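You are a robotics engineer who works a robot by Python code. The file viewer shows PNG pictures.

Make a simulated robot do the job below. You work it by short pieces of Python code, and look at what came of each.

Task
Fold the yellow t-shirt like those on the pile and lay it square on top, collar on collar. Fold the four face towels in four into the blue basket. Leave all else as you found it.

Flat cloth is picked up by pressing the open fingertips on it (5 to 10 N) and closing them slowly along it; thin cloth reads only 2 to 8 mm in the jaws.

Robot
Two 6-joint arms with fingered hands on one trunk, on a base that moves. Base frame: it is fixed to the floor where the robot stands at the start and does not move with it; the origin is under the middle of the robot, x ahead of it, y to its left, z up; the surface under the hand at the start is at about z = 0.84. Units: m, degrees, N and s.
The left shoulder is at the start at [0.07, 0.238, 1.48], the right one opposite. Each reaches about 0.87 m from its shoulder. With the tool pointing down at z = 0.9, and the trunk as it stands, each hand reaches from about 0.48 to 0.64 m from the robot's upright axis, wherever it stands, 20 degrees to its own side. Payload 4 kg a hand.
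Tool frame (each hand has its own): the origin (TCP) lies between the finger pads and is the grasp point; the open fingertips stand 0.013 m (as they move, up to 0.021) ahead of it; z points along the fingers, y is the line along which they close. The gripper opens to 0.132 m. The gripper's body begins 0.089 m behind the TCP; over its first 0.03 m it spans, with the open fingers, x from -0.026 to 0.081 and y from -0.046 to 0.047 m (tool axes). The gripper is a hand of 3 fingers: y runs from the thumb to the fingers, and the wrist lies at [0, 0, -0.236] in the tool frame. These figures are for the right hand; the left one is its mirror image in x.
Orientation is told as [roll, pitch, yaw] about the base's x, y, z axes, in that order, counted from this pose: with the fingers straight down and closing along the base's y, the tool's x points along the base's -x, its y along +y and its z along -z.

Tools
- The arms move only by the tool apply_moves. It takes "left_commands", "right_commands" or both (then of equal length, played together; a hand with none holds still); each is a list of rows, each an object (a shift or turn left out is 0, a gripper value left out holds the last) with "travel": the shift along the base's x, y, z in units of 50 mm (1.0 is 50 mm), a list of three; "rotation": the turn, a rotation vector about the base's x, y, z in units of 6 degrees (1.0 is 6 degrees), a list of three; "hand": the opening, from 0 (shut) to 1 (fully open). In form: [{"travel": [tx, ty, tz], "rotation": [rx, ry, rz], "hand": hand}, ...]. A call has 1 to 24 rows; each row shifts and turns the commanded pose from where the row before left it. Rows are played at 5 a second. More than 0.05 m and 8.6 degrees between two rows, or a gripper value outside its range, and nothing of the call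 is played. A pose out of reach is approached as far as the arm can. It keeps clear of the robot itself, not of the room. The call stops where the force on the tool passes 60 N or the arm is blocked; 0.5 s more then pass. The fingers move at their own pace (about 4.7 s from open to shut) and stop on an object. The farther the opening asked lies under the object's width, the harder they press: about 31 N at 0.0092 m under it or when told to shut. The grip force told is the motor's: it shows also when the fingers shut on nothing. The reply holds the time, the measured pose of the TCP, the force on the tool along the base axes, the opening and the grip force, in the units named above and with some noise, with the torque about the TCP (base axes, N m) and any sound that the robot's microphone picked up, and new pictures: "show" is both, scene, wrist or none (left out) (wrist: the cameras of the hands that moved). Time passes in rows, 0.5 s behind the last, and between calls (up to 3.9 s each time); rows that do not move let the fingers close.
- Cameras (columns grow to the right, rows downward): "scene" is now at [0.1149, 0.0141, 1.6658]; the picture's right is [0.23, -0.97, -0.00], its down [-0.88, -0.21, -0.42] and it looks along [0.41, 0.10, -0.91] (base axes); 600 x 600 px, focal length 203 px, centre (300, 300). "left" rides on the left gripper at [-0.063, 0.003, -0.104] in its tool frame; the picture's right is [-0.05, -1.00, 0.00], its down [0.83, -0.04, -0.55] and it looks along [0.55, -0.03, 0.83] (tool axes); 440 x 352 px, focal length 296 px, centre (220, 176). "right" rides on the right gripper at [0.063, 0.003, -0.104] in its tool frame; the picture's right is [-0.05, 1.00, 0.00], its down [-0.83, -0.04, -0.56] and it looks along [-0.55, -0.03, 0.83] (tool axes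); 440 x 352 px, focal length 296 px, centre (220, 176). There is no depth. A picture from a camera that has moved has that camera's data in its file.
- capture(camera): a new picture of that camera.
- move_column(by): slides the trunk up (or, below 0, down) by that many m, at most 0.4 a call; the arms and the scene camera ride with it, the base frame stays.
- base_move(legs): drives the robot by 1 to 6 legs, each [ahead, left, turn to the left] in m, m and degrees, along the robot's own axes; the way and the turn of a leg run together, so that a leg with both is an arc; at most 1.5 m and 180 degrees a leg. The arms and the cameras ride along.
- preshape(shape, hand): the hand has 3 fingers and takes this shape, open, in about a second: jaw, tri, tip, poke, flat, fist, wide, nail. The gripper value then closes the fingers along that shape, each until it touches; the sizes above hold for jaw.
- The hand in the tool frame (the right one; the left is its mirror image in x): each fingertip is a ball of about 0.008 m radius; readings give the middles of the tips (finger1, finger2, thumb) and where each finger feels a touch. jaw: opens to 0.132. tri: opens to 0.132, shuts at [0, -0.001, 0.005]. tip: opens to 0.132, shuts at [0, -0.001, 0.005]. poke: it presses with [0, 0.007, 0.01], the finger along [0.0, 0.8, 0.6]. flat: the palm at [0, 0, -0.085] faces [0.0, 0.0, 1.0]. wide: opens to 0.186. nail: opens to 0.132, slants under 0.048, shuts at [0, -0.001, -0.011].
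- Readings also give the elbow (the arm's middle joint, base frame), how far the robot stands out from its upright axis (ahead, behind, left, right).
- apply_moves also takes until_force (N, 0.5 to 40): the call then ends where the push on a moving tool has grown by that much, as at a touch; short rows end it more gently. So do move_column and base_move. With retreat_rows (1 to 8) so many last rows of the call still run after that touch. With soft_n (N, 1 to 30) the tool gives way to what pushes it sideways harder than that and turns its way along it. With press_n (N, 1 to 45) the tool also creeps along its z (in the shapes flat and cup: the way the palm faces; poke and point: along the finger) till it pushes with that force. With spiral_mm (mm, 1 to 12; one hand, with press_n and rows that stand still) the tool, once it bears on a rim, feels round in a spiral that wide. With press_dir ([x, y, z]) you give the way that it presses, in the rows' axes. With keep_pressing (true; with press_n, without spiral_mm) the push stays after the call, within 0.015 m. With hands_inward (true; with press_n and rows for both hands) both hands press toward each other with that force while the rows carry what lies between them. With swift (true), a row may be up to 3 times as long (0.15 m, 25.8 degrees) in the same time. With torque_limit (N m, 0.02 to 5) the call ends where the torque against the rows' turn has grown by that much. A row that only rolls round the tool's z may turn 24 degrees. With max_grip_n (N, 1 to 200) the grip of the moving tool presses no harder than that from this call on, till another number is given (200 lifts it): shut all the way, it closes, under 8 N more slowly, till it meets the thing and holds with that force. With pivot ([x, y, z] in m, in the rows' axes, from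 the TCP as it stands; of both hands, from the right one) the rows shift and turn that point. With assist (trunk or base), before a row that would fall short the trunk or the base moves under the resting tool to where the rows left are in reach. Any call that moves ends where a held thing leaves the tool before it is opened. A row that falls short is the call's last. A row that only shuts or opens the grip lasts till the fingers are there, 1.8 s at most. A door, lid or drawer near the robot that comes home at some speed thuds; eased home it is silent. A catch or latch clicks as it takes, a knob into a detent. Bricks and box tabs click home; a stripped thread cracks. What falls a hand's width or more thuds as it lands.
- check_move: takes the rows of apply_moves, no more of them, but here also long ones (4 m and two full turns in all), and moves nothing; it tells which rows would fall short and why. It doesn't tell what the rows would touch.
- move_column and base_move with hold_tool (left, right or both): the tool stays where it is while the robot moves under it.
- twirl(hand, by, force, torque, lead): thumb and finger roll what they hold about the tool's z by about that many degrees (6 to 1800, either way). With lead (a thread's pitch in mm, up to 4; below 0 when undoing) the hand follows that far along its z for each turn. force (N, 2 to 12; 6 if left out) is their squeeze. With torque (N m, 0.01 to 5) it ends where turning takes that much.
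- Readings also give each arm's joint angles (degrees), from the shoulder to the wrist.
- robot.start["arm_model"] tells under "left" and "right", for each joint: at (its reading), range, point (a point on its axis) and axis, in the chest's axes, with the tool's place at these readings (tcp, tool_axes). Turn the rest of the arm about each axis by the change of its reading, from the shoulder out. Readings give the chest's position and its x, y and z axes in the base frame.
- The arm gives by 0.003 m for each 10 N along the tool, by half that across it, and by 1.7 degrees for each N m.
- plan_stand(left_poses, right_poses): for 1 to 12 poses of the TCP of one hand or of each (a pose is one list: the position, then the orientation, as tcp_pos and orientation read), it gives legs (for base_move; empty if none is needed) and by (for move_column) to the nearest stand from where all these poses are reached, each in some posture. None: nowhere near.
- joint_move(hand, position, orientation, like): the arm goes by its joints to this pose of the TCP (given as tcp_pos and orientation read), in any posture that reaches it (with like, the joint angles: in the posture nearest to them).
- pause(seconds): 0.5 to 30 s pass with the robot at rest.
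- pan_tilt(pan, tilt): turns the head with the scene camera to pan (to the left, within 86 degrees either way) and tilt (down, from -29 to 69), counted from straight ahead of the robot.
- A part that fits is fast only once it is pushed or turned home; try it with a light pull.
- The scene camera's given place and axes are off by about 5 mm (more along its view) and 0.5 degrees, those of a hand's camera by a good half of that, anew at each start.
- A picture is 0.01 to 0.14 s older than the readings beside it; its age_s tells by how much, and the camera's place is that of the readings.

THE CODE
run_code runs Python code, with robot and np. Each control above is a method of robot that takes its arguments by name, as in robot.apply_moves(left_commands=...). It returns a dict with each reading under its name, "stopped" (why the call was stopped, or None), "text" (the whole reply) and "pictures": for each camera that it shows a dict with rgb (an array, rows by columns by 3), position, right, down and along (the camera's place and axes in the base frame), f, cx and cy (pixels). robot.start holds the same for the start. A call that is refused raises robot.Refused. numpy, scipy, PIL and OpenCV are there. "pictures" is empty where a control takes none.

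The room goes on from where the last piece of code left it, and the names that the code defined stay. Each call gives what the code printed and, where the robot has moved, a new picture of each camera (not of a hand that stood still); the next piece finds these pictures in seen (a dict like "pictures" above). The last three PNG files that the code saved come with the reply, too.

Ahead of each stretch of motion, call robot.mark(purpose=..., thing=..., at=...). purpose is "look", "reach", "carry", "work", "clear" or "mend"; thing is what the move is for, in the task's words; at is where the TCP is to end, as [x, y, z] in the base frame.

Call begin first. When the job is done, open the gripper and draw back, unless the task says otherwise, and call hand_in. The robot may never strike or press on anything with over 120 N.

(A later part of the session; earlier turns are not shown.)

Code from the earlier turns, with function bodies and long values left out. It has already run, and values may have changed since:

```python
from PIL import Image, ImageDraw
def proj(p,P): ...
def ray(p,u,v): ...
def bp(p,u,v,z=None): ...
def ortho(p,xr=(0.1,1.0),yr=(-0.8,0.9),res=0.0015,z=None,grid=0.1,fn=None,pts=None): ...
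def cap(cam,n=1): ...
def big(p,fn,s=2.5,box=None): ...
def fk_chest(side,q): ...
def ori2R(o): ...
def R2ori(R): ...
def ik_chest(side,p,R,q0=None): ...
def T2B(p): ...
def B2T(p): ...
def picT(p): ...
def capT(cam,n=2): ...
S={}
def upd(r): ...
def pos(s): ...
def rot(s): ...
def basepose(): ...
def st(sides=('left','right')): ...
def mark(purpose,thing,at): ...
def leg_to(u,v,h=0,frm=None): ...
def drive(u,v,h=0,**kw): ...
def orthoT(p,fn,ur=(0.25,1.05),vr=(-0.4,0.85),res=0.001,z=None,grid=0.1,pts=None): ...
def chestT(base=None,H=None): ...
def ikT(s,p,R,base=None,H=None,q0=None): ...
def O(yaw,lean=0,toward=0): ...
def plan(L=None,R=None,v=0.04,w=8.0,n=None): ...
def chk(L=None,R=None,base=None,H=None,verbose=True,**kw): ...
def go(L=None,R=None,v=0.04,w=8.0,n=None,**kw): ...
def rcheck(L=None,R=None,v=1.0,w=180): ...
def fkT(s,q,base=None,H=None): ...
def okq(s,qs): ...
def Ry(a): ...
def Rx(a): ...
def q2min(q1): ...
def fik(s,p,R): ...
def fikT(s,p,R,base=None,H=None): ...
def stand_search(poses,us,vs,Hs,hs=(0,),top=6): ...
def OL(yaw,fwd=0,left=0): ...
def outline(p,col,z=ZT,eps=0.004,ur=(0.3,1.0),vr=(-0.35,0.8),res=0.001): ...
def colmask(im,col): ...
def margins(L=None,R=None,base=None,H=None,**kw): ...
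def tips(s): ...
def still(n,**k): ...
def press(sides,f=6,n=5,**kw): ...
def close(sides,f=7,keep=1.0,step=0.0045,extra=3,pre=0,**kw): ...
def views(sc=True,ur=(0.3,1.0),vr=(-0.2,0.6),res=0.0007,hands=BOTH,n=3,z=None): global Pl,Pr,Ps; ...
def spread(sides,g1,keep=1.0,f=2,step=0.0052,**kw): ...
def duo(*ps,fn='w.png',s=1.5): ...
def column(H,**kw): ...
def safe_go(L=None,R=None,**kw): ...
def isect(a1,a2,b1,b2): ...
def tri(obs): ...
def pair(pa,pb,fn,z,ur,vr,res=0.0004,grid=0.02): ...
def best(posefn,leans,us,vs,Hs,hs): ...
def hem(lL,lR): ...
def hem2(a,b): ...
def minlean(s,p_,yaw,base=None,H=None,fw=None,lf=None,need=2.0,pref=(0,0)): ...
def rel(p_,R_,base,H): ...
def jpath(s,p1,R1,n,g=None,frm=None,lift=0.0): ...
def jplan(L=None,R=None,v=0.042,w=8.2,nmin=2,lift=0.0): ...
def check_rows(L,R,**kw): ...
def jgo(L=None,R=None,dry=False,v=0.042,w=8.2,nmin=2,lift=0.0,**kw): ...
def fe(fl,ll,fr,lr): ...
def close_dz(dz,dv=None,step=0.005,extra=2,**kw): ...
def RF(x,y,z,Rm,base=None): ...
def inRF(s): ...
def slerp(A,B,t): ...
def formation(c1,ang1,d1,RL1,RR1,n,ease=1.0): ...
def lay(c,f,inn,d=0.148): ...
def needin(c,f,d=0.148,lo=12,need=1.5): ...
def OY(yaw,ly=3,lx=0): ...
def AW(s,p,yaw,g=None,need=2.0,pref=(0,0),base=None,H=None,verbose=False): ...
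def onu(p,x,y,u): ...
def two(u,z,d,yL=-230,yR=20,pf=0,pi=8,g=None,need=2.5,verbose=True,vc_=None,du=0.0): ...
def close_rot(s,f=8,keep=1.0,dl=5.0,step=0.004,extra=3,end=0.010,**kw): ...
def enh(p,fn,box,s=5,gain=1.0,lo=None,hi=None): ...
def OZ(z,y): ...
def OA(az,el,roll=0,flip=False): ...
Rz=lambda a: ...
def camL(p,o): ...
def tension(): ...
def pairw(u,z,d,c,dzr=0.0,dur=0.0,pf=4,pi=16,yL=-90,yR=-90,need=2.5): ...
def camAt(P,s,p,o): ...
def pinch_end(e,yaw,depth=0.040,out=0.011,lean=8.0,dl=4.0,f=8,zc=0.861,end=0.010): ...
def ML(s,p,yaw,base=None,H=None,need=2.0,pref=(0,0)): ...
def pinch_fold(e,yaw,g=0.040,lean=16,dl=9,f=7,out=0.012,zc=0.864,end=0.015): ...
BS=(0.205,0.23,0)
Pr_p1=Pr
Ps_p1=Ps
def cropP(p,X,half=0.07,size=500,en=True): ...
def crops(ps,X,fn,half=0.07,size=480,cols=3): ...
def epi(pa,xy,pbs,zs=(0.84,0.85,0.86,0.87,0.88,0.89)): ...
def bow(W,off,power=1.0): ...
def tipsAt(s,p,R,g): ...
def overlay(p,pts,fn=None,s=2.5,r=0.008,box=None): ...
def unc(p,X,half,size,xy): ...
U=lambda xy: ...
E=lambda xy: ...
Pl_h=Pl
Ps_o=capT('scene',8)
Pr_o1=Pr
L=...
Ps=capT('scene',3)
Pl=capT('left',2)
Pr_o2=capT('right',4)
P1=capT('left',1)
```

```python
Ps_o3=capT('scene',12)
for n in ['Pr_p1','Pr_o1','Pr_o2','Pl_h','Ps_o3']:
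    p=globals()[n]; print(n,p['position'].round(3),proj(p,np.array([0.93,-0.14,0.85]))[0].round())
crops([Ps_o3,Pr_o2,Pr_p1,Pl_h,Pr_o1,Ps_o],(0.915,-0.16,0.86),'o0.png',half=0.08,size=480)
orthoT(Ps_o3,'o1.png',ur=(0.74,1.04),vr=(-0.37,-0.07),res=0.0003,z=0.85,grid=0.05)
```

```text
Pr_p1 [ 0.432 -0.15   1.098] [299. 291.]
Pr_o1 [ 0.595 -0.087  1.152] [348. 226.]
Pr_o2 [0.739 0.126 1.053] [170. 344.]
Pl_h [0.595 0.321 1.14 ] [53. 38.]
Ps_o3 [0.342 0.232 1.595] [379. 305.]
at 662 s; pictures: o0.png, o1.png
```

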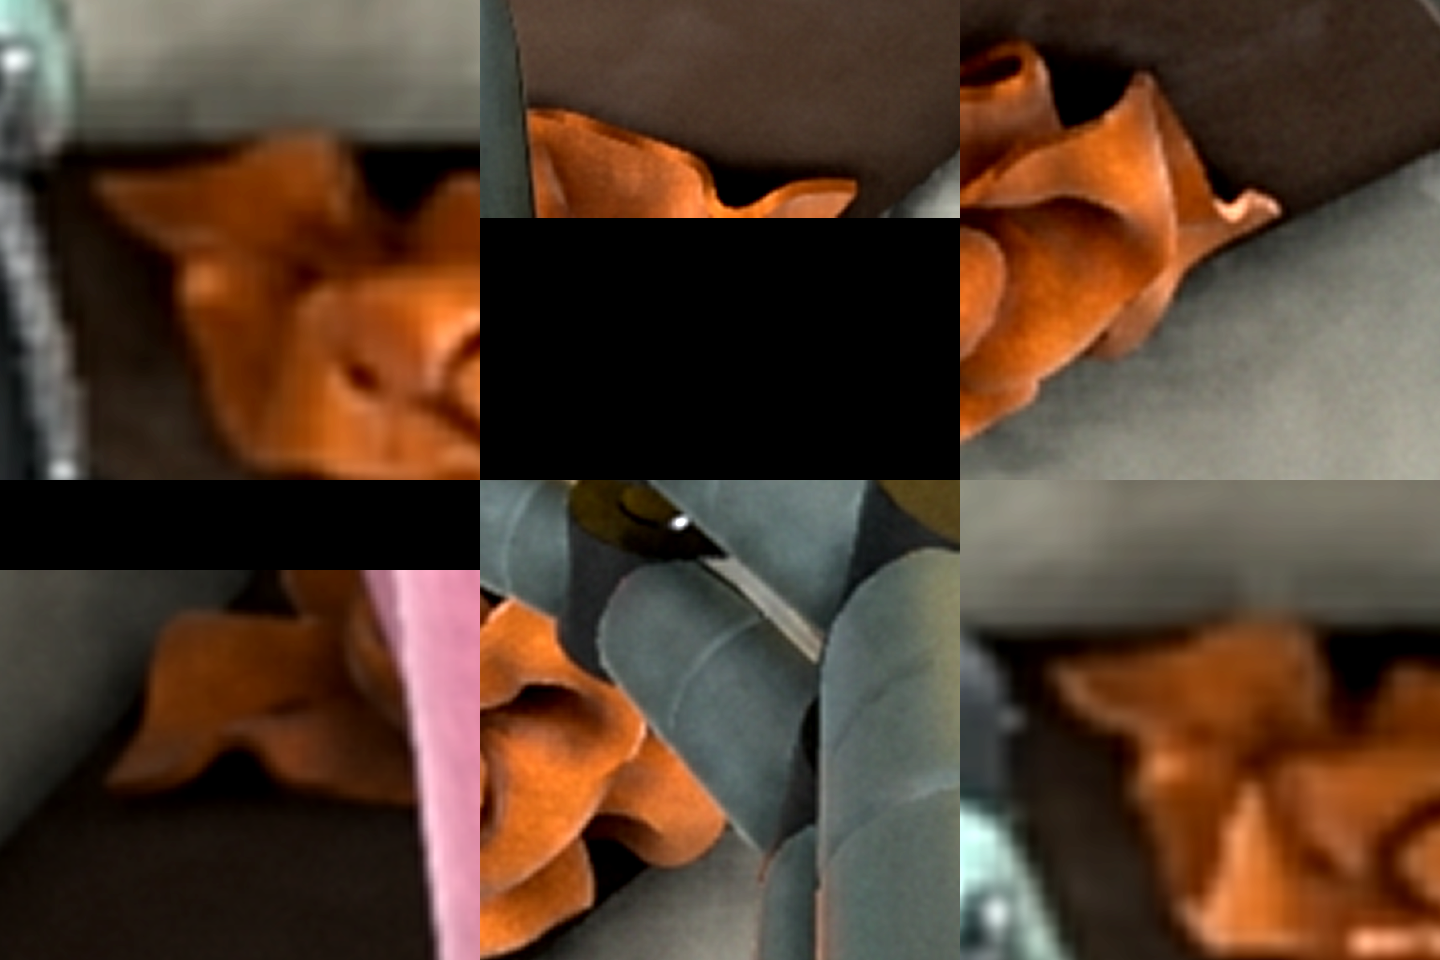

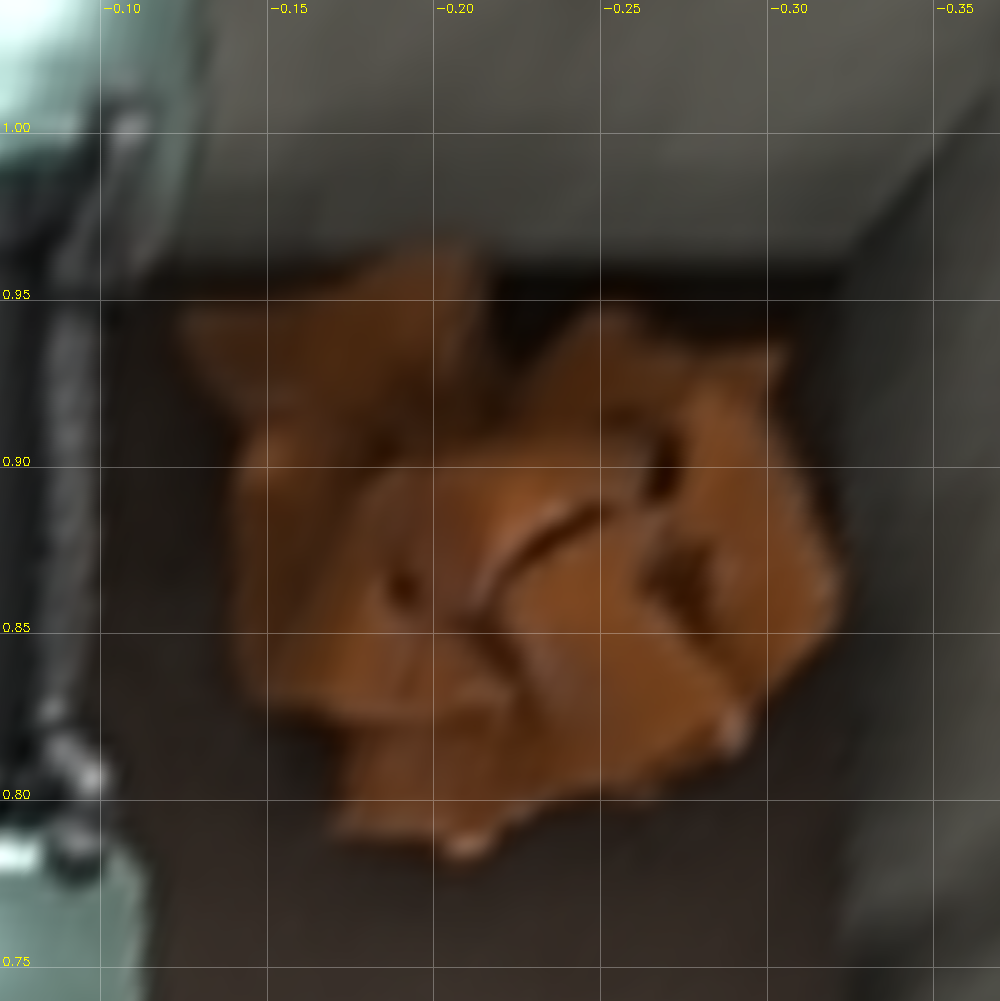

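```python
Xc=(0.915,-0.16,0.86); U=lambda p,xy: unc(p,Xc,0.08,480,xy)
obs={'tip':[(Pr_o2,U(Pr_o2,(376,184))),(Pr_p1,U(Pr_p1,(319,208))),(Pl_h,U(Pl_h,(105,305))),(Ps_o3,U(Ps_o3,(93,181)))],
     'dip':[(Pr_o2,U(Pr_o2,(310,183))),(Pr_p1,U(Pr_p1,(290,191))),(Pl_h,U(Pl_h,(170,310)))],
     'hump':[(Pr_o2,U(Pr_o2,(250,208))),(Pr_p1,U(Pr_p1,(265,207))),(Pl_h,U(Pl_h,(235,265)))],
     'walltop':[(Pr_p1,U(Pr_p1,(155,355))),(Pl_h,U(Pl_h,(180,137))),(Ps_o3,U(Ps_o3,(300,135)))]}
for k,o in obs.items(): print(k,tri(o))
for base in [(0.208,0.23,0),(0.208,0.12,0),(0.2,0.04,0)]:
    for H in (1.39,1.33,1.27):
        print(base,H,[ML('right',(0.935,-0.135,0.858),y,base,H,need=3) for y in (-200,0,-90)])
print([k for k in robot.start.keys()]); print(robot.start.get('text','')[:1500])
```

```text
tip (array([ 0.9502, -0.1283,  0.8468]), [1.4, 1.8, 2.0, 1.1])
dip (array([ 0.9304, -0.1377,  0.8462]), [2.9, 1.0, 2.0])
hump (array([ 0.9109, -0.1478,  0.857 ]), [0.4, 0.8, 1.0])
walltop (array([ 0.9534, -0.1992,  0.8667]), [3.3, 2.9, 2.2])
(0.208, 0.23, 0) 1.39 [(32, -4), (32, -4), (32, -4)]
(0.208, 0.23, 0) 1.33 [(20, -4), (20, -4), (20, -4)]
(0.208, 0.23, 0) 1.27 [(16, 0), (16, 0), (16, 0)]
(0.208, 0.12, 0) 1.39 [(28, 0), (28, 0), (28, 0)]
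(0.208, 0.12, 0) 1.33 [(20, 0), (20, 0), (20, 0)]
(0.208, 0.12, 0) 1.27 [(12, 0), (12, 0), (12, 0)]
(0.2, 0.04, 0) 1.39 [(32, 0), (32, 0), (32, 0)]
(0.2, 0.04, 0) 1.33 [(20, 0), (20, 0), (20, 0)]
(0.2, 0.04, 0) 1.27 [(16, 0), (16, 0), (16, 0)]
['stopped', 'text', 'time_s', 'left_tcp_pos', 'left_orientation', 'left_ft_force', 'left_moment', 'left_opening', 'left_gripper_force', 'left_shape', 'left_fingertips', 'left_joint angles', 'left_elbow', 'right_tcp_pos', 'right_orientation', 'right_ft_force', 'right_moment', 'right_opening', 'right_gripper_force', 'right_shape', 'right_fingertips', 'right_joint angles', 'right_elbow', 'trunk travel left (down, up)', 'robot x, y, heading', 'stands out', 'chest position', 'chest axes', 'head pan, tilt', 'pictures', 'arm_model']
time_s: 0.0
left_tcp_pos: [0.5494, 0.212, 1.0492]
left_orientation: [0.0, 0.1, 0.0]
left_ft_force: [0.0, 0.0, 0.0]
left_moment: [0.0, 0.0, 0.0]
left_opening: 0.1318
left_gripper_force: 0.1
left_shape: jaw
left_fingertips: [[-0.0114, 0.0737, 0.0048], [0.0124, 0.0741, 0.005], [0.0003, -0.0755, 0.0048]]
left_joint angles: [26.5, -3.8, 0.0, 83.6, -3.6, -110.0, 90.5]
left_elbow: [0.24, 0.216, 1.207]
right_tcp_pos: [0.5148, -0.2203, 1.052]
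right_orientation: [0.0, 0.1, 0.0]
right_ft_force: [0.0, 0.0, 0.0]
right_moment: [0.0, 0.0, 0.0]
right_opening: 0.1318
right_gripper_force: 0.1
right_shape: jaw
right_fingertips: [[0.0113, 0.0737, 0.0049], [-0.0115, 0.0743, 0.0052], [0.0004, -0.0744, 0.0039]]
right_joint angles: [20.6, -3.0, 0.0, 93.1, -3.0, -113.6, -90.2]
right_elbow: [0.211, -0.221, 1.191]
trunk travel left (down, up): [-0.925, 0.015]
robot x, y, heading: [-0.0026, -0.001, -0.1]
stands out: [0.64, 0.24, 0.3, 0.31]
chest position: [0.0041, -0.0, 1.4794]
chest axes: [[1.0, 0.0, -0.0028], [0.0, 1.0, 0.0], [0.0028, 0.0, 1.0]]
head pan, tilt: [13.2, 65.2]
at 662 s; pictures: none, as the robot has not moved
```

```python
mark('reach','orange face towel',(0.745,-0.17,0.93))
Rh=(np.array([0.735,-0.165,0.935]),OL(-12,22,-4),0.034)
WL,WR=jgo(L=((0.75,0.40,1.01),OA(-78,20),0.024),R=Rh,dry=True,lift=0.015)
print([w[0].round(3).tolist() for w in WL][::3]); print([w[0].round(3).tolist() for w in WR][::3])
cam=camAt(Pr_o2,'right',Rh[0],R2ori(Rh[1])) if False else None
c=Rh[0]+Rh[1]@np.array([0.063,0.003,-0.104]); al=Rh[1]@np.array([-0.55,-0.03,0.83]); print(c,al)
for X in [(0.785,-0.2,0.855),(0.825,-0.18,0.88),(0.95,-0.128,0.847)]:
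    d=np.array(X)-c; print(X,220+296*(d@(Rh[1]@np.array([-0.05,1,0])))/(d@al),176+296*(d@(Rh[1]@np.array([-0.83,-0.04,-0.56])))/(d@al))
```

```text
every row is in reach
left fingertips at the last pose, as now bent (base frame): [[0.849, 0.187, 1.019], [0.849, 0.196, 0.997], [0.804, 0.194, 1.008]]
right fingertips at the last pose, as now bent (base frame): [[0.673, -0.32, 0.926], [0.692, -0.33, 0.935], [0.661, -0.367, 0.931]] {'left': (14.3, 0, 17), 'right': (5.2, 0, 17)} min z {'left': np.float64(0.983), 'right': np.float64(0.928)}
[[0.842, 0.614, 1.0], [0.834, 0.566, 0.988], [0.82, 0.518, 0.983], [0.802, 0.475, 0.985], [0.781, 0.438, 0.992], [0.758, 0.408, 1.005]]
[[0.784, 0.076, 0.941], [0.78, 0.019, 0.933], [0.772, -0.034, 0.929], [0.762, -0.082, 0.928], [0.751, -0.123, 0.93], [0.739, -0.156, 0.933]]
[ 0.63972543 -0.1427353   1.00725676] [ 0.80180685 -0.19279822 -0.55877958]
(0.785, -0.2, 0.855) 187.09550198917944 120.08957940304838
(0.825, -0.18, 0.88) 228.52968801599943 174.33820879232977
(0.95, -0.128, 0.847) 297.01009437049925 201.91279952456887
at 662 s; pictures: scene
```

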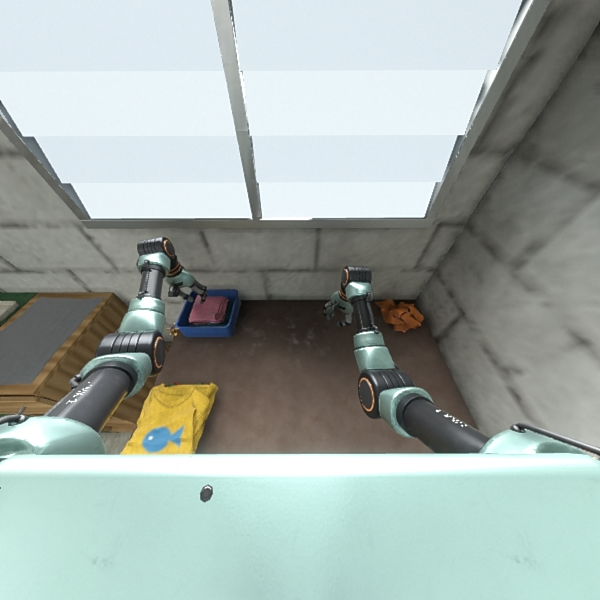

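```python
Rh=(np.array([0.772,-0.185,0.942]),OL(-12,25,-6),0.034)
mark('reach','orange face towel',Rh[0])
jgo(L=((0.75,0.40,1.01),OA(-78,20),0.024),R=Rh,lift=0.02); st()
Pr=capT('right',4); Pr_o3=Pr
enh(Pr,'o0.png',(20,0,420,280),s=3.2)
orthoT(Pr,'o1.png',ur=(0.74,0.98),vr=(-0.34,-0.10),res=0.00027,z=0.855,grid=0.05)
```

```text
left pos [0.7509 0.3995 1.0094] ori [  0.1 -69.9 -78.3] F [ 0.8 -0.1  0.5] open 0.0237 grip 0.1 q [15.7, 20.4, 0.0, 75.5, 89.1, -84.0, 4.3]
right pos [ 0.773  -0.1849  0.9421] ori [ -0.7 -25.5 -12.1] F [-2.1 -0.3  0.2] open 0.0345 grip 0.1 q [10.6, 26.9, 0.0, 92.2, 20.7, -77.7, -77.0]
t 666.8 base [ 0.208  0.23  -0.2  ] H 1.3897 stopped: None
at 667 s; pictures: scene, right, left, o0.png, o1.png
```

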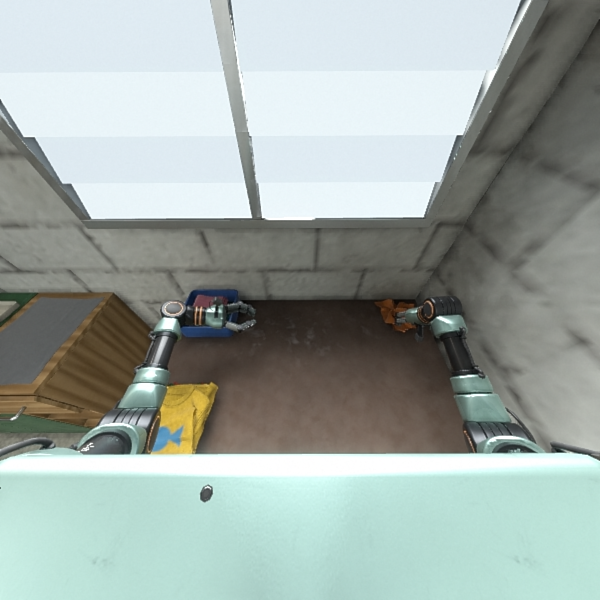

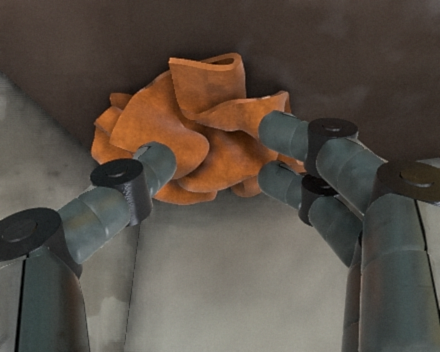

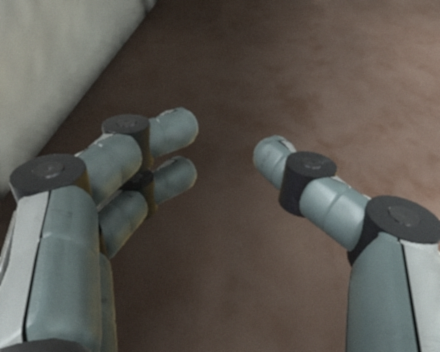

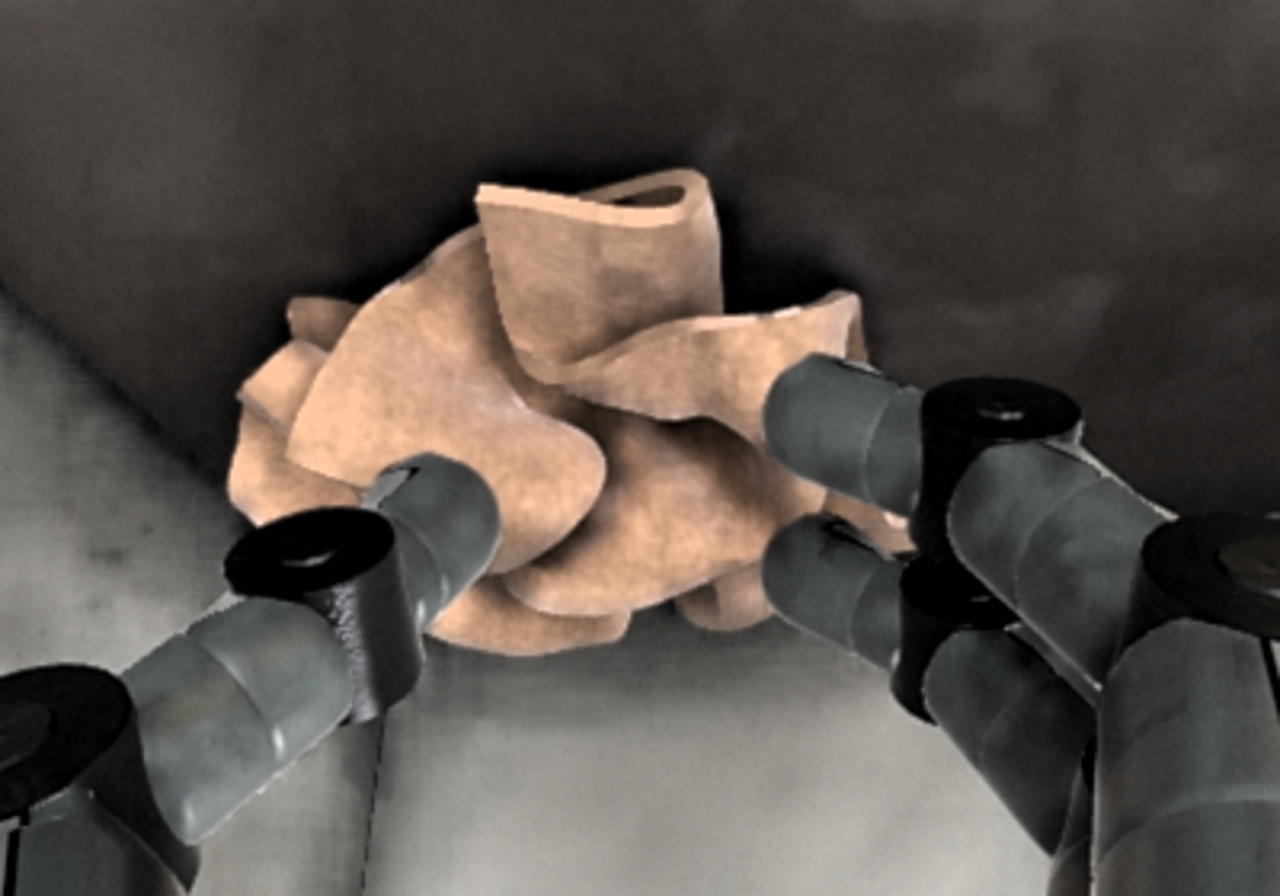

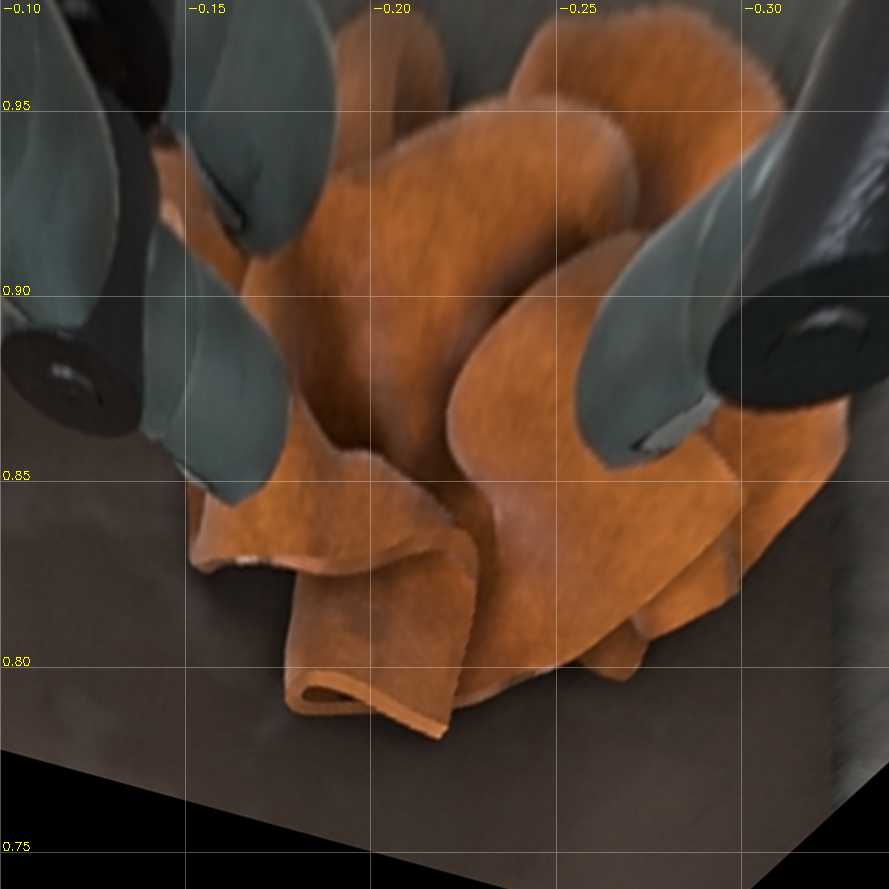

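```python
Xc=(0.80,-0.205,0.86)
crops([Pr_o3,Pr_p1,Pr_o1,Ps_o3,Ps_o,Ps_p1],Xc,'o0.png',half=0.05,size=480)
for p in [Pr_o3,Pr_p1,Pr_o1,Ps_o3]: print(p['position'].round(3))
```

```text
[ 0.675 -0.16   1.009]
[ 0.432 -0.15   1.098]
[ 0.595 -0.087  1.152]
[0.342 0.232 1.595]
at 667 s; pictures: o0.png
```

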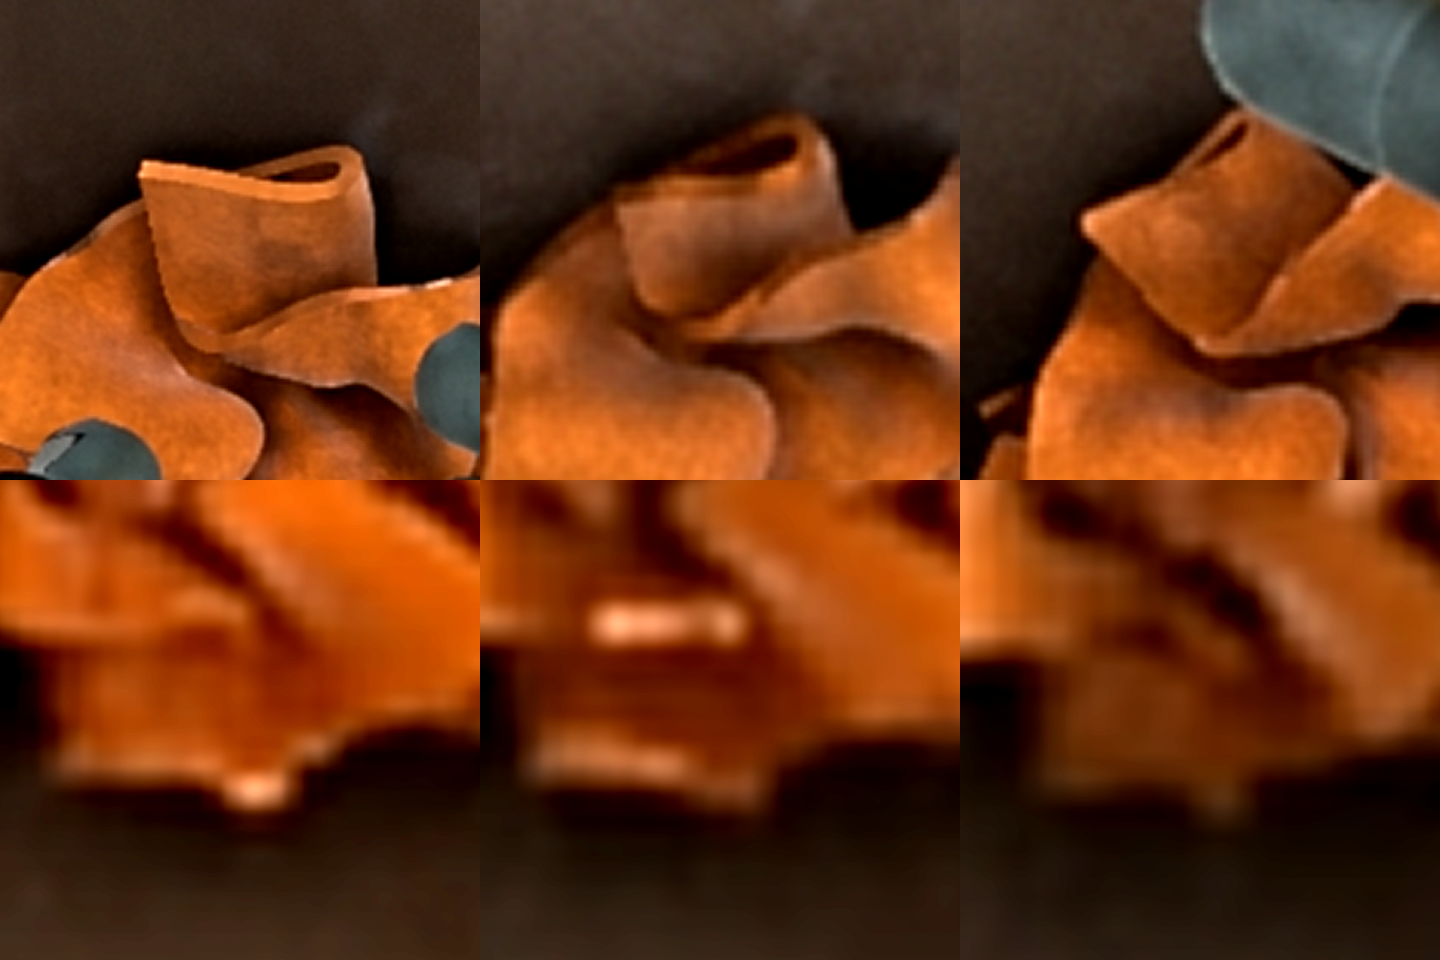

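```python
U=lambda p,xy: unc(p,Xc,0.05,480,xy)
obs={'corner top':[(Pr_o3,U(Pr_o3,(140,177))),(Pr_p1,U(Pr_p1,(137,200))),(Pr_o1,U(Pr_o1,(121,228))),(Ps_o3,U(Ps_o3,(268,318))),(Ps_o,U(Ps_o,(268,320)))],
     'loop tip':[(Pr_o3,U(Pr_o3,(352,152))),(Pr_p1,U(Pr_p1,(322,117))),(Ps_o3,U(Ps_o3,(52,298))),(Ps_o,U(Ps_o,(45,282)))],
     'far turn':[(Pr_o3,U(Pr_o3,(205,348))),(Pr_p1,U(Pr_p1,(215,338))),(Pr_o1,U(Pr_o1,(238,350))),(Ps_o3,U(Ps_o3,(245,132))),(Ps_o,U(Ps_o,(262,140)))]}
for k,o in obs.items(): print(k,tri(o),'hand cams only',tri([x for x in o if x[0]['f']>250]) )
for z in (0.845,0.85,0.855,0.86,0.865,0.87):
    print(z,[bp(Pr_o3,*U(Pr_o3,xy),z)[:2].round(4).tolist() for xy in [(140,177),(230,190),(320,200),(240,168),(140,200),(90,235)]])
```

```text
corner top (array([ 0.7928, -0.2214,  0.8414]), [6.5, 2.5, 4.4, 1.3, 1.2]) hand cams only (array([ 0.7833, -0.2207,  0.853 ]), [2.6, 0.8, 0.8])
loop tip (array([ 0.8064, -0.1784,  0.833 ]), [4.1, 2.7, 0.9, 0.8]) hand cams only (array([ 0.7981, -0.1795,  0.8432]), [0.7, 0.3])
far turn (array([ 0.8262, -0.221 ,  0.8597]), [4.0, 1.6, 5.8, 1.4, 0.7]) hand cams only (array([ 0.8131, -0.219 ,  0.8719]), [4.7, 1.3, 1.8])
0.845 [[0.7908, -0.2246], [0.7991, -0.2072], [0.8068, -0.1891], [0.7943, -0.2034], [0.7963, -0.227], [0.8023, -0.2419]]
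0.85 [[0.7872, -0.2226], [0.7953, -0.2058], [0.8028, -0.1882], [0.7907, -0.2021], [0.7926, -0.225], [0.7984, -0.2394]]
0.855 [[0.7837, -0.2207], [0.7915, -0.2043], [0.7988, -0.1873], [0.787, -0.2007], [0.7889, -0.2229], [0.7945, -0.2369]]
0.86 [[0.7802, -0.2187], [0.7877, -0.2029], [0.7948, -0.1864], [0.7834, -0.1994], [0.7852, -0.2209], [0.7906, -0.2344]]
0.865 [[0.7766, -0.2167], [0.7839, -0.2015], [0.7907, -0.1856], [0.7797, -0.1981], [0.7815, -0.2189], [0.7867, -0.2319]]
0.87 [[0.7731, -0.2148], [0.7801, -0.2001], [0.7867, -0.1847], [0.7761, -0.1968], [0.7778, -0.2168], [0.7828, -0.2294]]
at 667 s; pictures: none, as the robot has not moved
```

```python
yawO=-68; yd=np.array([np.cos(np.radians(yawO+90)),np.sin(np.radians(yawO+90)),0])
FG=np.array([0.811,-0.204,0.857]); g=0.029
for ly,lx in [(10,0),(12,0),(12,4),(14,0)]:
    RO=OY(yawO,ly,lx); TG=FG-RO@np.array([0,g/2+0.008,0.005]); print(ly,lx,TG.round(4),round(float(fikT('right',TG,RO)[1]),1),tipsAt('right',TG,RO,g).round(4).tolist())
RO=OY(yawO,11,0); TG=FG-RO@np.array([0,g/2+0.008,0.005])
overlay(Pr_o3,tipsAt('right',TG,RO,g),'o0.png',s=5,box=(110,0,300,150))
mark('reach','orange face towel',TG)
safe_go(None,[(TG+[-0.016,-0.004,0.04],RO,g)],v=0.03); st(['right'])
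Pr=capT('right',4); Pr_o4=Pr; _=overlay(Pr,tipsAt('right',TG,RO,g),'o1.png',s=3.2,box=(60,0,440,290))
```

```text
10 0 [ 0.7897 -0.2126  0.858 ] 12.2 [[0.8065, -0.1929, 0.857], [0.8155, -0.2151, 0.857], [0.7688, -0.221, 0.85]]
12 0 [ 0.7896 -0.2126  0.8572] 12.8 [[0.8065, -0.1929, 0.857], [0.8155, -0.2151, 0.857], [0.7691, -0.2209, 0.8484]]
12 4 [ 0.7896 -0.2125  0.8572] 14.5 [[0.8066, -0.1929, 0.8562], [0.8154, -0.2151, 0.8578], [0.7692, -0.2212, 0.8484]]
14 0 [ 0.7896 -0.2126  0.8564] 13.4 [[0.8065, -0.1929, 0.857], [0.8155, -0.2151, 0.857], [0.7694, -0.2208, 0.8468]]
right pos [ 0.7734 -0.2167  0.8968] ori [ 11.   0. -68.] F [-1.2  0.3  0.4] open 0.0292 grip 0.1 q [24.7, 27.9, 0.0, 65.0, 31.2, -83.0, -33.9]
t 668.9 base [ 0.208  0.23  -0.2  ] H 1.3897 stopped: None
at 669 s; pictures: scene, right, o0.png, o1.png
```

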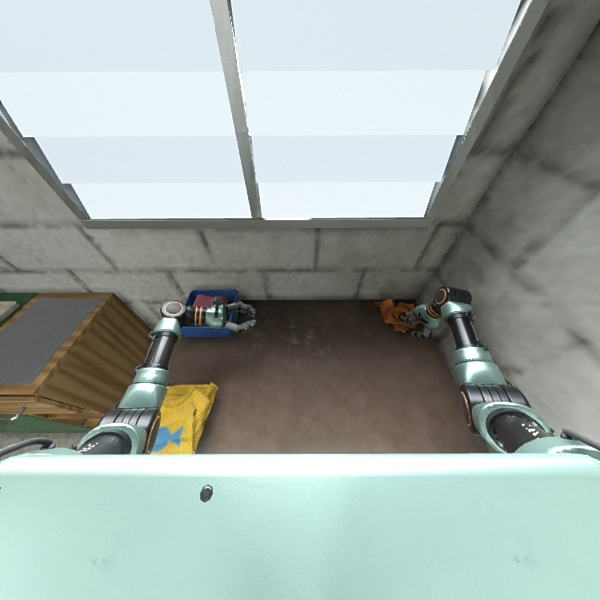

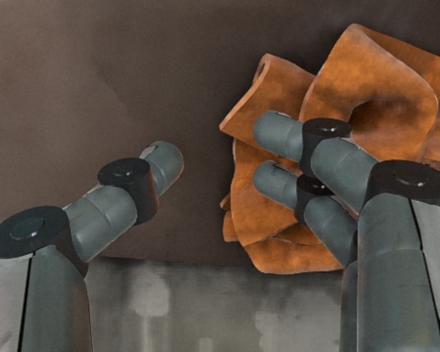

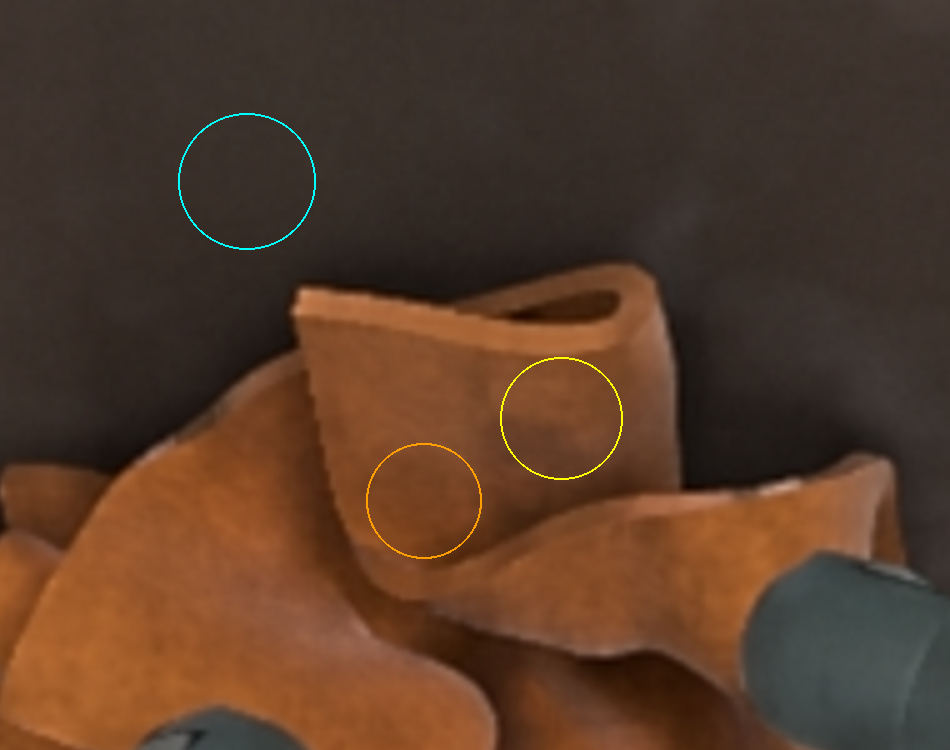

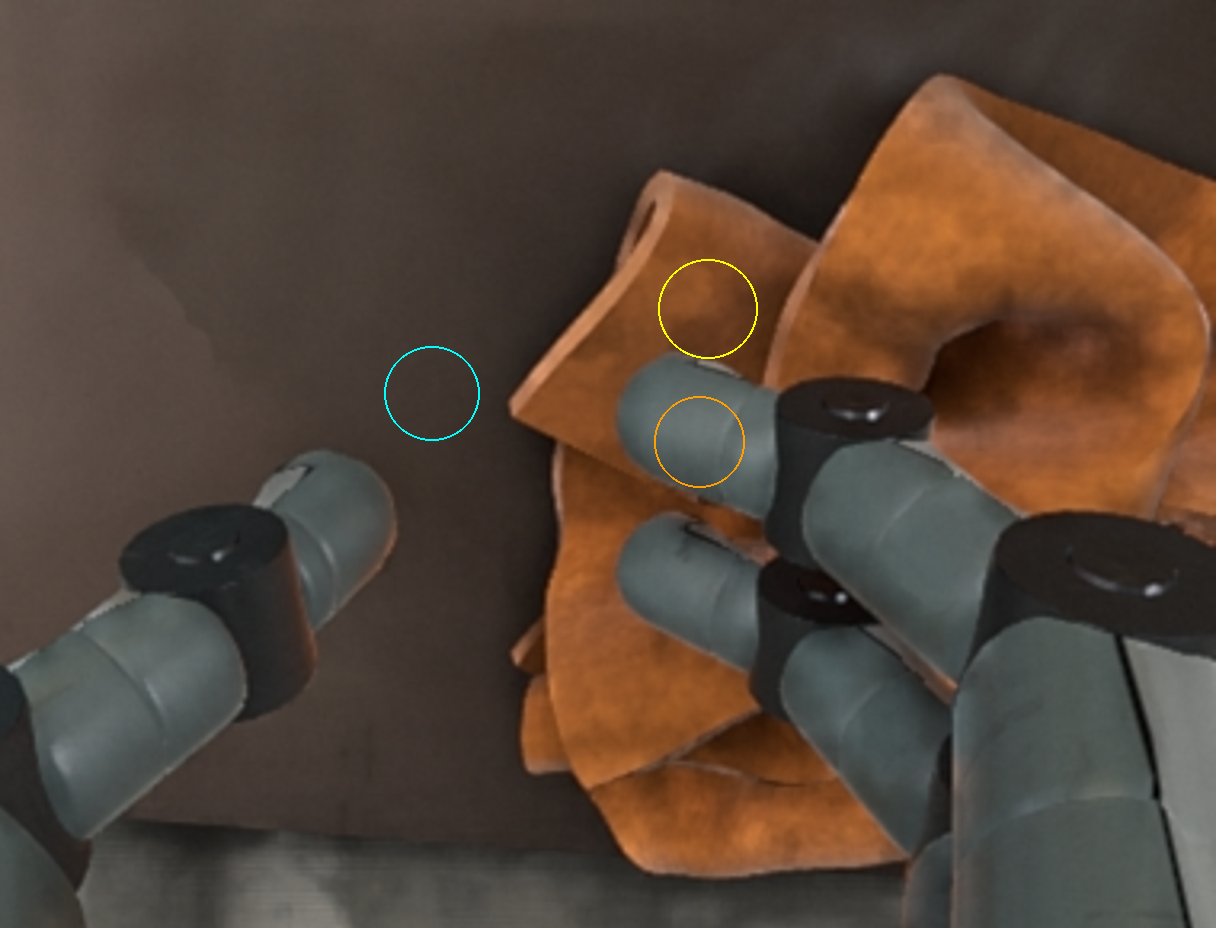

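```python
print('corner',tri([(Pr_o4,(516/3.2+59.6,414/3.2-0.4)),(Pr_o3,(294/5+109.6,316/5-0.4))]))
print('loop',tri([(Pr_o4,(668/3.2+59.6,178/3.2-0.4)),(Pr_o3,(655/5+109.6,295/5-0.4))]))
print('left lobe tip',tri([(Pr_o4,(940/3.2+59.6,78/3.2-0.4)),(Pr_o3,(880/5+109.6,458/5-0.4))]))
for xy in [(830,235),(785,310),(765,380)]:
    print(xy,[(z,bp(Pr_o4,xy[0]/3.2+59.6,xy[1]/3.2,z)[:2].round(3).tolist(),((proj(Pr_o3,bp(Pr_o4,xy[0]/3.2+59.6,xy[1]/3.2,z))[0]-[110,0])*5).round().tolist()) for z in (0.86,0.87,0.88)])
```

```text
corner (array([ 0.7815, -0.2188,  0.858 ]), [1.7, 1.5])
loop (array([ 0.7923, -0.177 ,  0.8555]), [0.7, 0.5])
left lobe tip (array([ 0.8285, -0.1519,  0.8536]), [2.2, 1.3])
(830, 235) [(0.86, [0.819, -0.176], [701.0, 479.0]), (0.87, [0.813, -0.176], [704.0, 499.0]), (0.88, [0.807, -0.175], [707.0, 522.0])]
(785, 310) [(0.86, [0.818, -0.189], [607.0, 490.0]), (0.87, [0.812, -0.188], [611.0, 510.0]), (0.88, [0.806, -0.186], [616.0, 532.0])]
(765, 380) [(0.86, [0.82, -0.201], [529.0, 518.0]), (0.87, [0.814, -0.198], [535.0, 538.0]), (0.88, [0.808, -0.196], [541.0, 559.0])]
at 669 s; pictures: none, as the robot has not moved
```

```python
FG=np.array([0.807,-0.205,0.860]); g=0.027
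RO=OY(yawO,14,0); TG=FG-RO@np.array([0,g/2+0.008,0.005]); print(tipsAt('right',TG,RO,g).round(4))
safe_go(None,[(TG+[-0.005,-0.001,0.012],RO,g),(TG,RO,g)],v=[0.016,0.008]); st(['right']); print(tips('right').round(4))
P1=capT('right',2); duo(P1,s=2.4)
```

```text
[[ 0.8025 -0.1939  0.86  ]
 [ 0.8115 -0.2161  0.86  ]
 [ 0.7672 -0.2211  0.8503]]
right pos [ 0.7863 -0.213   0.86  ] ori [ 13.8  -0.2 -67.9] F [-1.3 -0.1  0.7] open 0.0283 grip 0.1 q [26.4, 25.6, 0.0, 56.1, 31.2, -74.0, -37.9]
t 670.1 base [ 0.208  0.23  -0.2  ] H 1.3897 stopped: None
[[ 0.8028 -0.1937  0.8604]
 [ 0.8111 -0.2157  0.861 ]
 [ 0.7664 -0.2203  0.8498]]
at 670 s; pictures: scene, right, w.png
```

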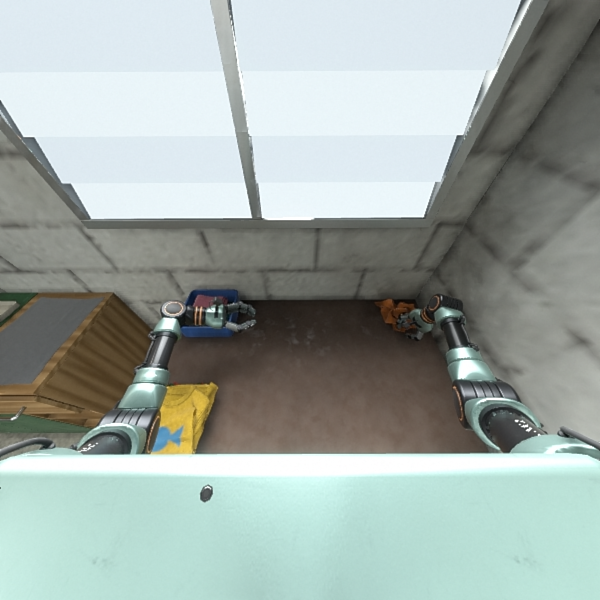

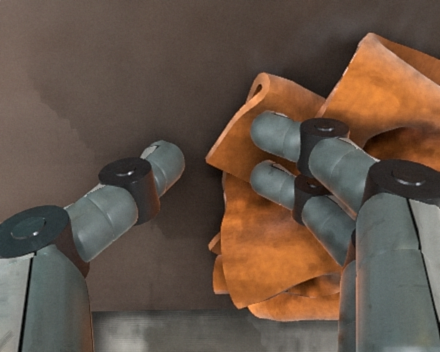

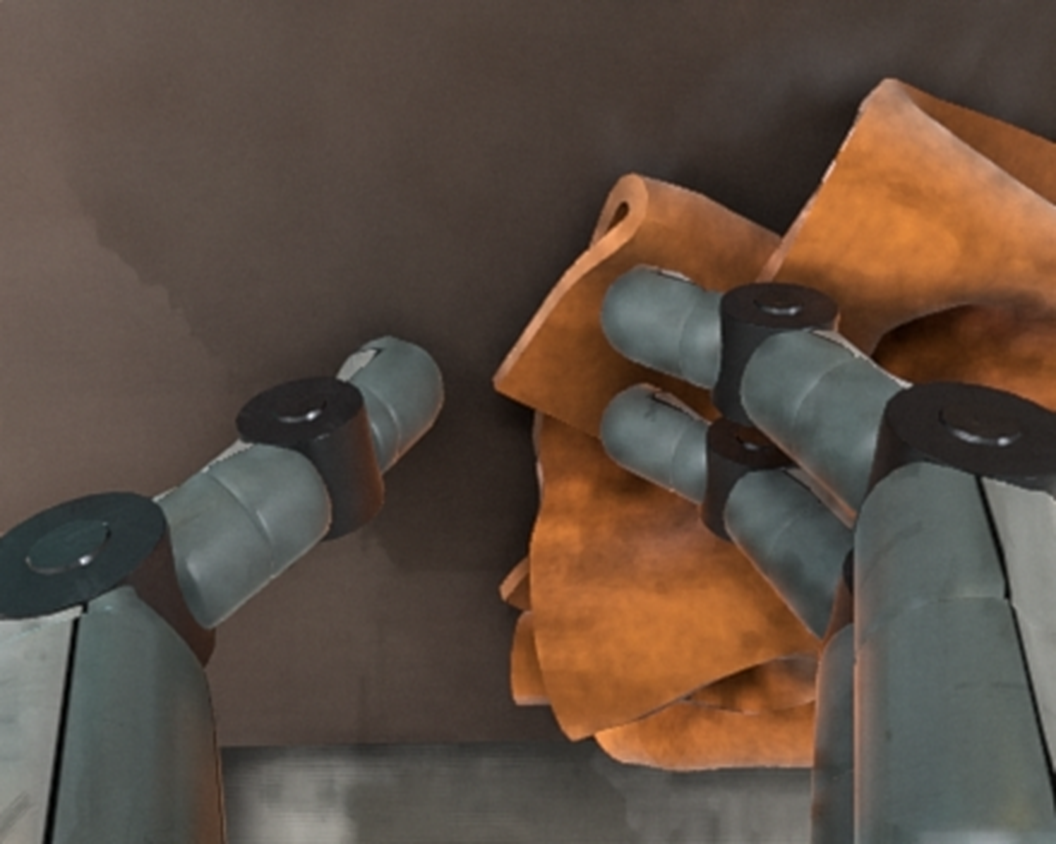

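```python
for z in (0.846,0.85,0.854,0.858,0.862): print(z,bp(P1,500/2.4-0.3,390/2.4-0.3,z).round(4), bp(Pr_o4,516/3.2+59.6,414/3.2-0.4,z).round(4))
print(S['right_touch'])
```

```text
0.846 [ 0.7866 -0.2218  0.846 ] [ 0.7855 -0.2222  0.846 ]
0.85 [ 0.7851 -0.2198  0.85  ] [ 0.7841 -0.2207  0.85  ]
0.854 [ 0.7835 -0.2178  0.854 ] [ 0.7828 -0.2193  0.854 ]
0.858 [ 0.782  -0.2158  0.858 ] [ 0.7815 -0.2178  0.858 ]
0.862 [ 0.7805 -0.2138  0.862 ] [ 0.7801 -0.2163  0.862 ]
None
at 670 s; pictures: none, as the robot has not moved
```

```python
def FT(F,back,zt,yaw,g=None):
    "pose with the fingers' middle at F and the thumb tip 'back' behind it at height zt"
    F=np.array(F,float); d=np.hypot(back,F[2]-zt); lean=np.degrees(np.arctan2(F[2]-zt,back))+np.degrees(0.001/d); g_=d-0.017
    R_=OY(yaw,lean,0); return (F-R_@np.array([0,max(g_,0)/2+0.008,0.005]),R_,max(g_,0) if g is None else g)
W=[FT((0.807,-0.205,0.866),0.041,0.8487,yawO),FT((0.807,-0.205,0.865),0.027,0.8487,yawO),FT((0.807,-0.205,0.862),0.017,0.8525,yawO,0.0)]
for w in W: print(w[0].round(4),R2ori(w[1]).round(1),round(w[2],4),tipsAt('right',w[0],w[1],w[2]).round(4).tolist())
print(margins(None,W))
safe_go(None,W[:2],n=[2,3]); st(['right']); P1=capT('right',1); duo(P1,s=2.2)
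```

```text
[ 0.7867 -0.2132  0.8617] [ 24.2   0.  -68. ] 0.0275 [[0.8025, -0.1939, 0.866], [0.8115, -0.2161, 0.866], [0.769, -0.2204, 0.8487]]
[ 0.7926 -0.2108  0.8609] [ 32.9   0.  -68. ] 0.0145 [[0.8025, -0.1939, 0.865], [0.8115, -0.2161, 0.865], [0.782, -0.2151, 0.8487]]
[ 0.7973 -0.2089  0.8613] [ 32.1   0.  -68. ] 0.0 [[0.8015, -0.1943, 0.8613], [0.8105, -0.2165, 0.8613], [0.7922, -0.211, 0.8531]]
{'right': (15.4, 0, 5)}
right pos [ 0.7929 -0.2118  0.8605] ori [ 33.3   0.1 -67.9] F [-2.5  0.4  1. ] open 0.0115 grip 5.3 q [14.8, 31.0, 0.0, 63.0, 53.2, -55.7, -44.6]
t 671.5 base [ 0.208  0.23  -0.2  ] H 1.3897 stopped: None
at 671 s; pictures: scene, right, w.png
```

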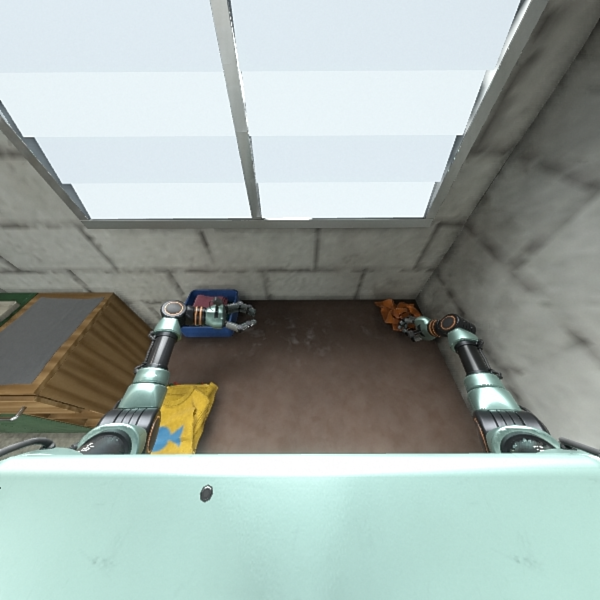

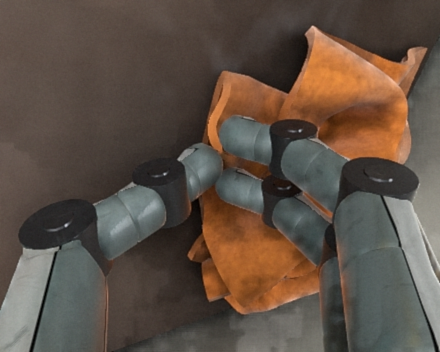

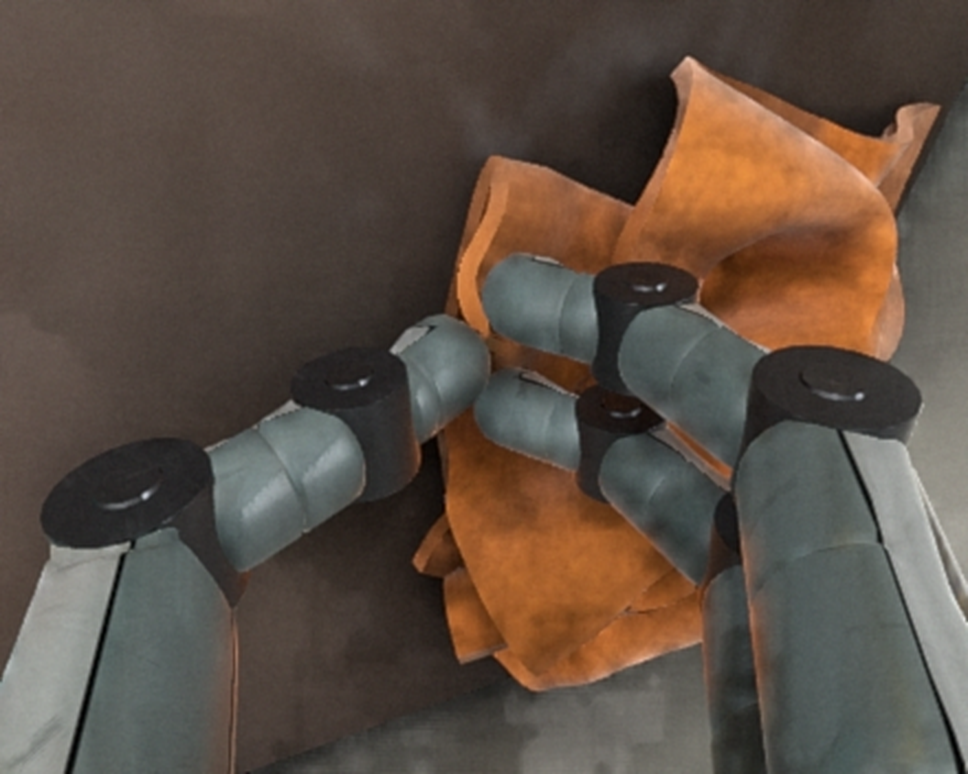

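```python
P1=capT('right',5); enh(P1,'o0.png',(150,50,320,230),s=6.5); st(['right']); print(tips('right').round(4),S['right_touch'])
```

```text
right pos [ 0.7929 -0.2118  0.8605] ori [ 33.3   0.1 -67.9] F [-2.5  0.4  1. ] open 0.0115 grip 5.3 q [14.8, 31.0, 0.0, 63.0, 53.2, -55.7, -44.6]
t 671.5 base [ 0.208  0.23  -0.2  ] H 1.3897 stopped: None
[[ 0.7967 -0.1975  0.8624]
 [ 0.8027 -0.2206  0.8619]
 [ 0.7883 -0.2137  0.8565]] None
at 671 s; pictures: o0.png
```

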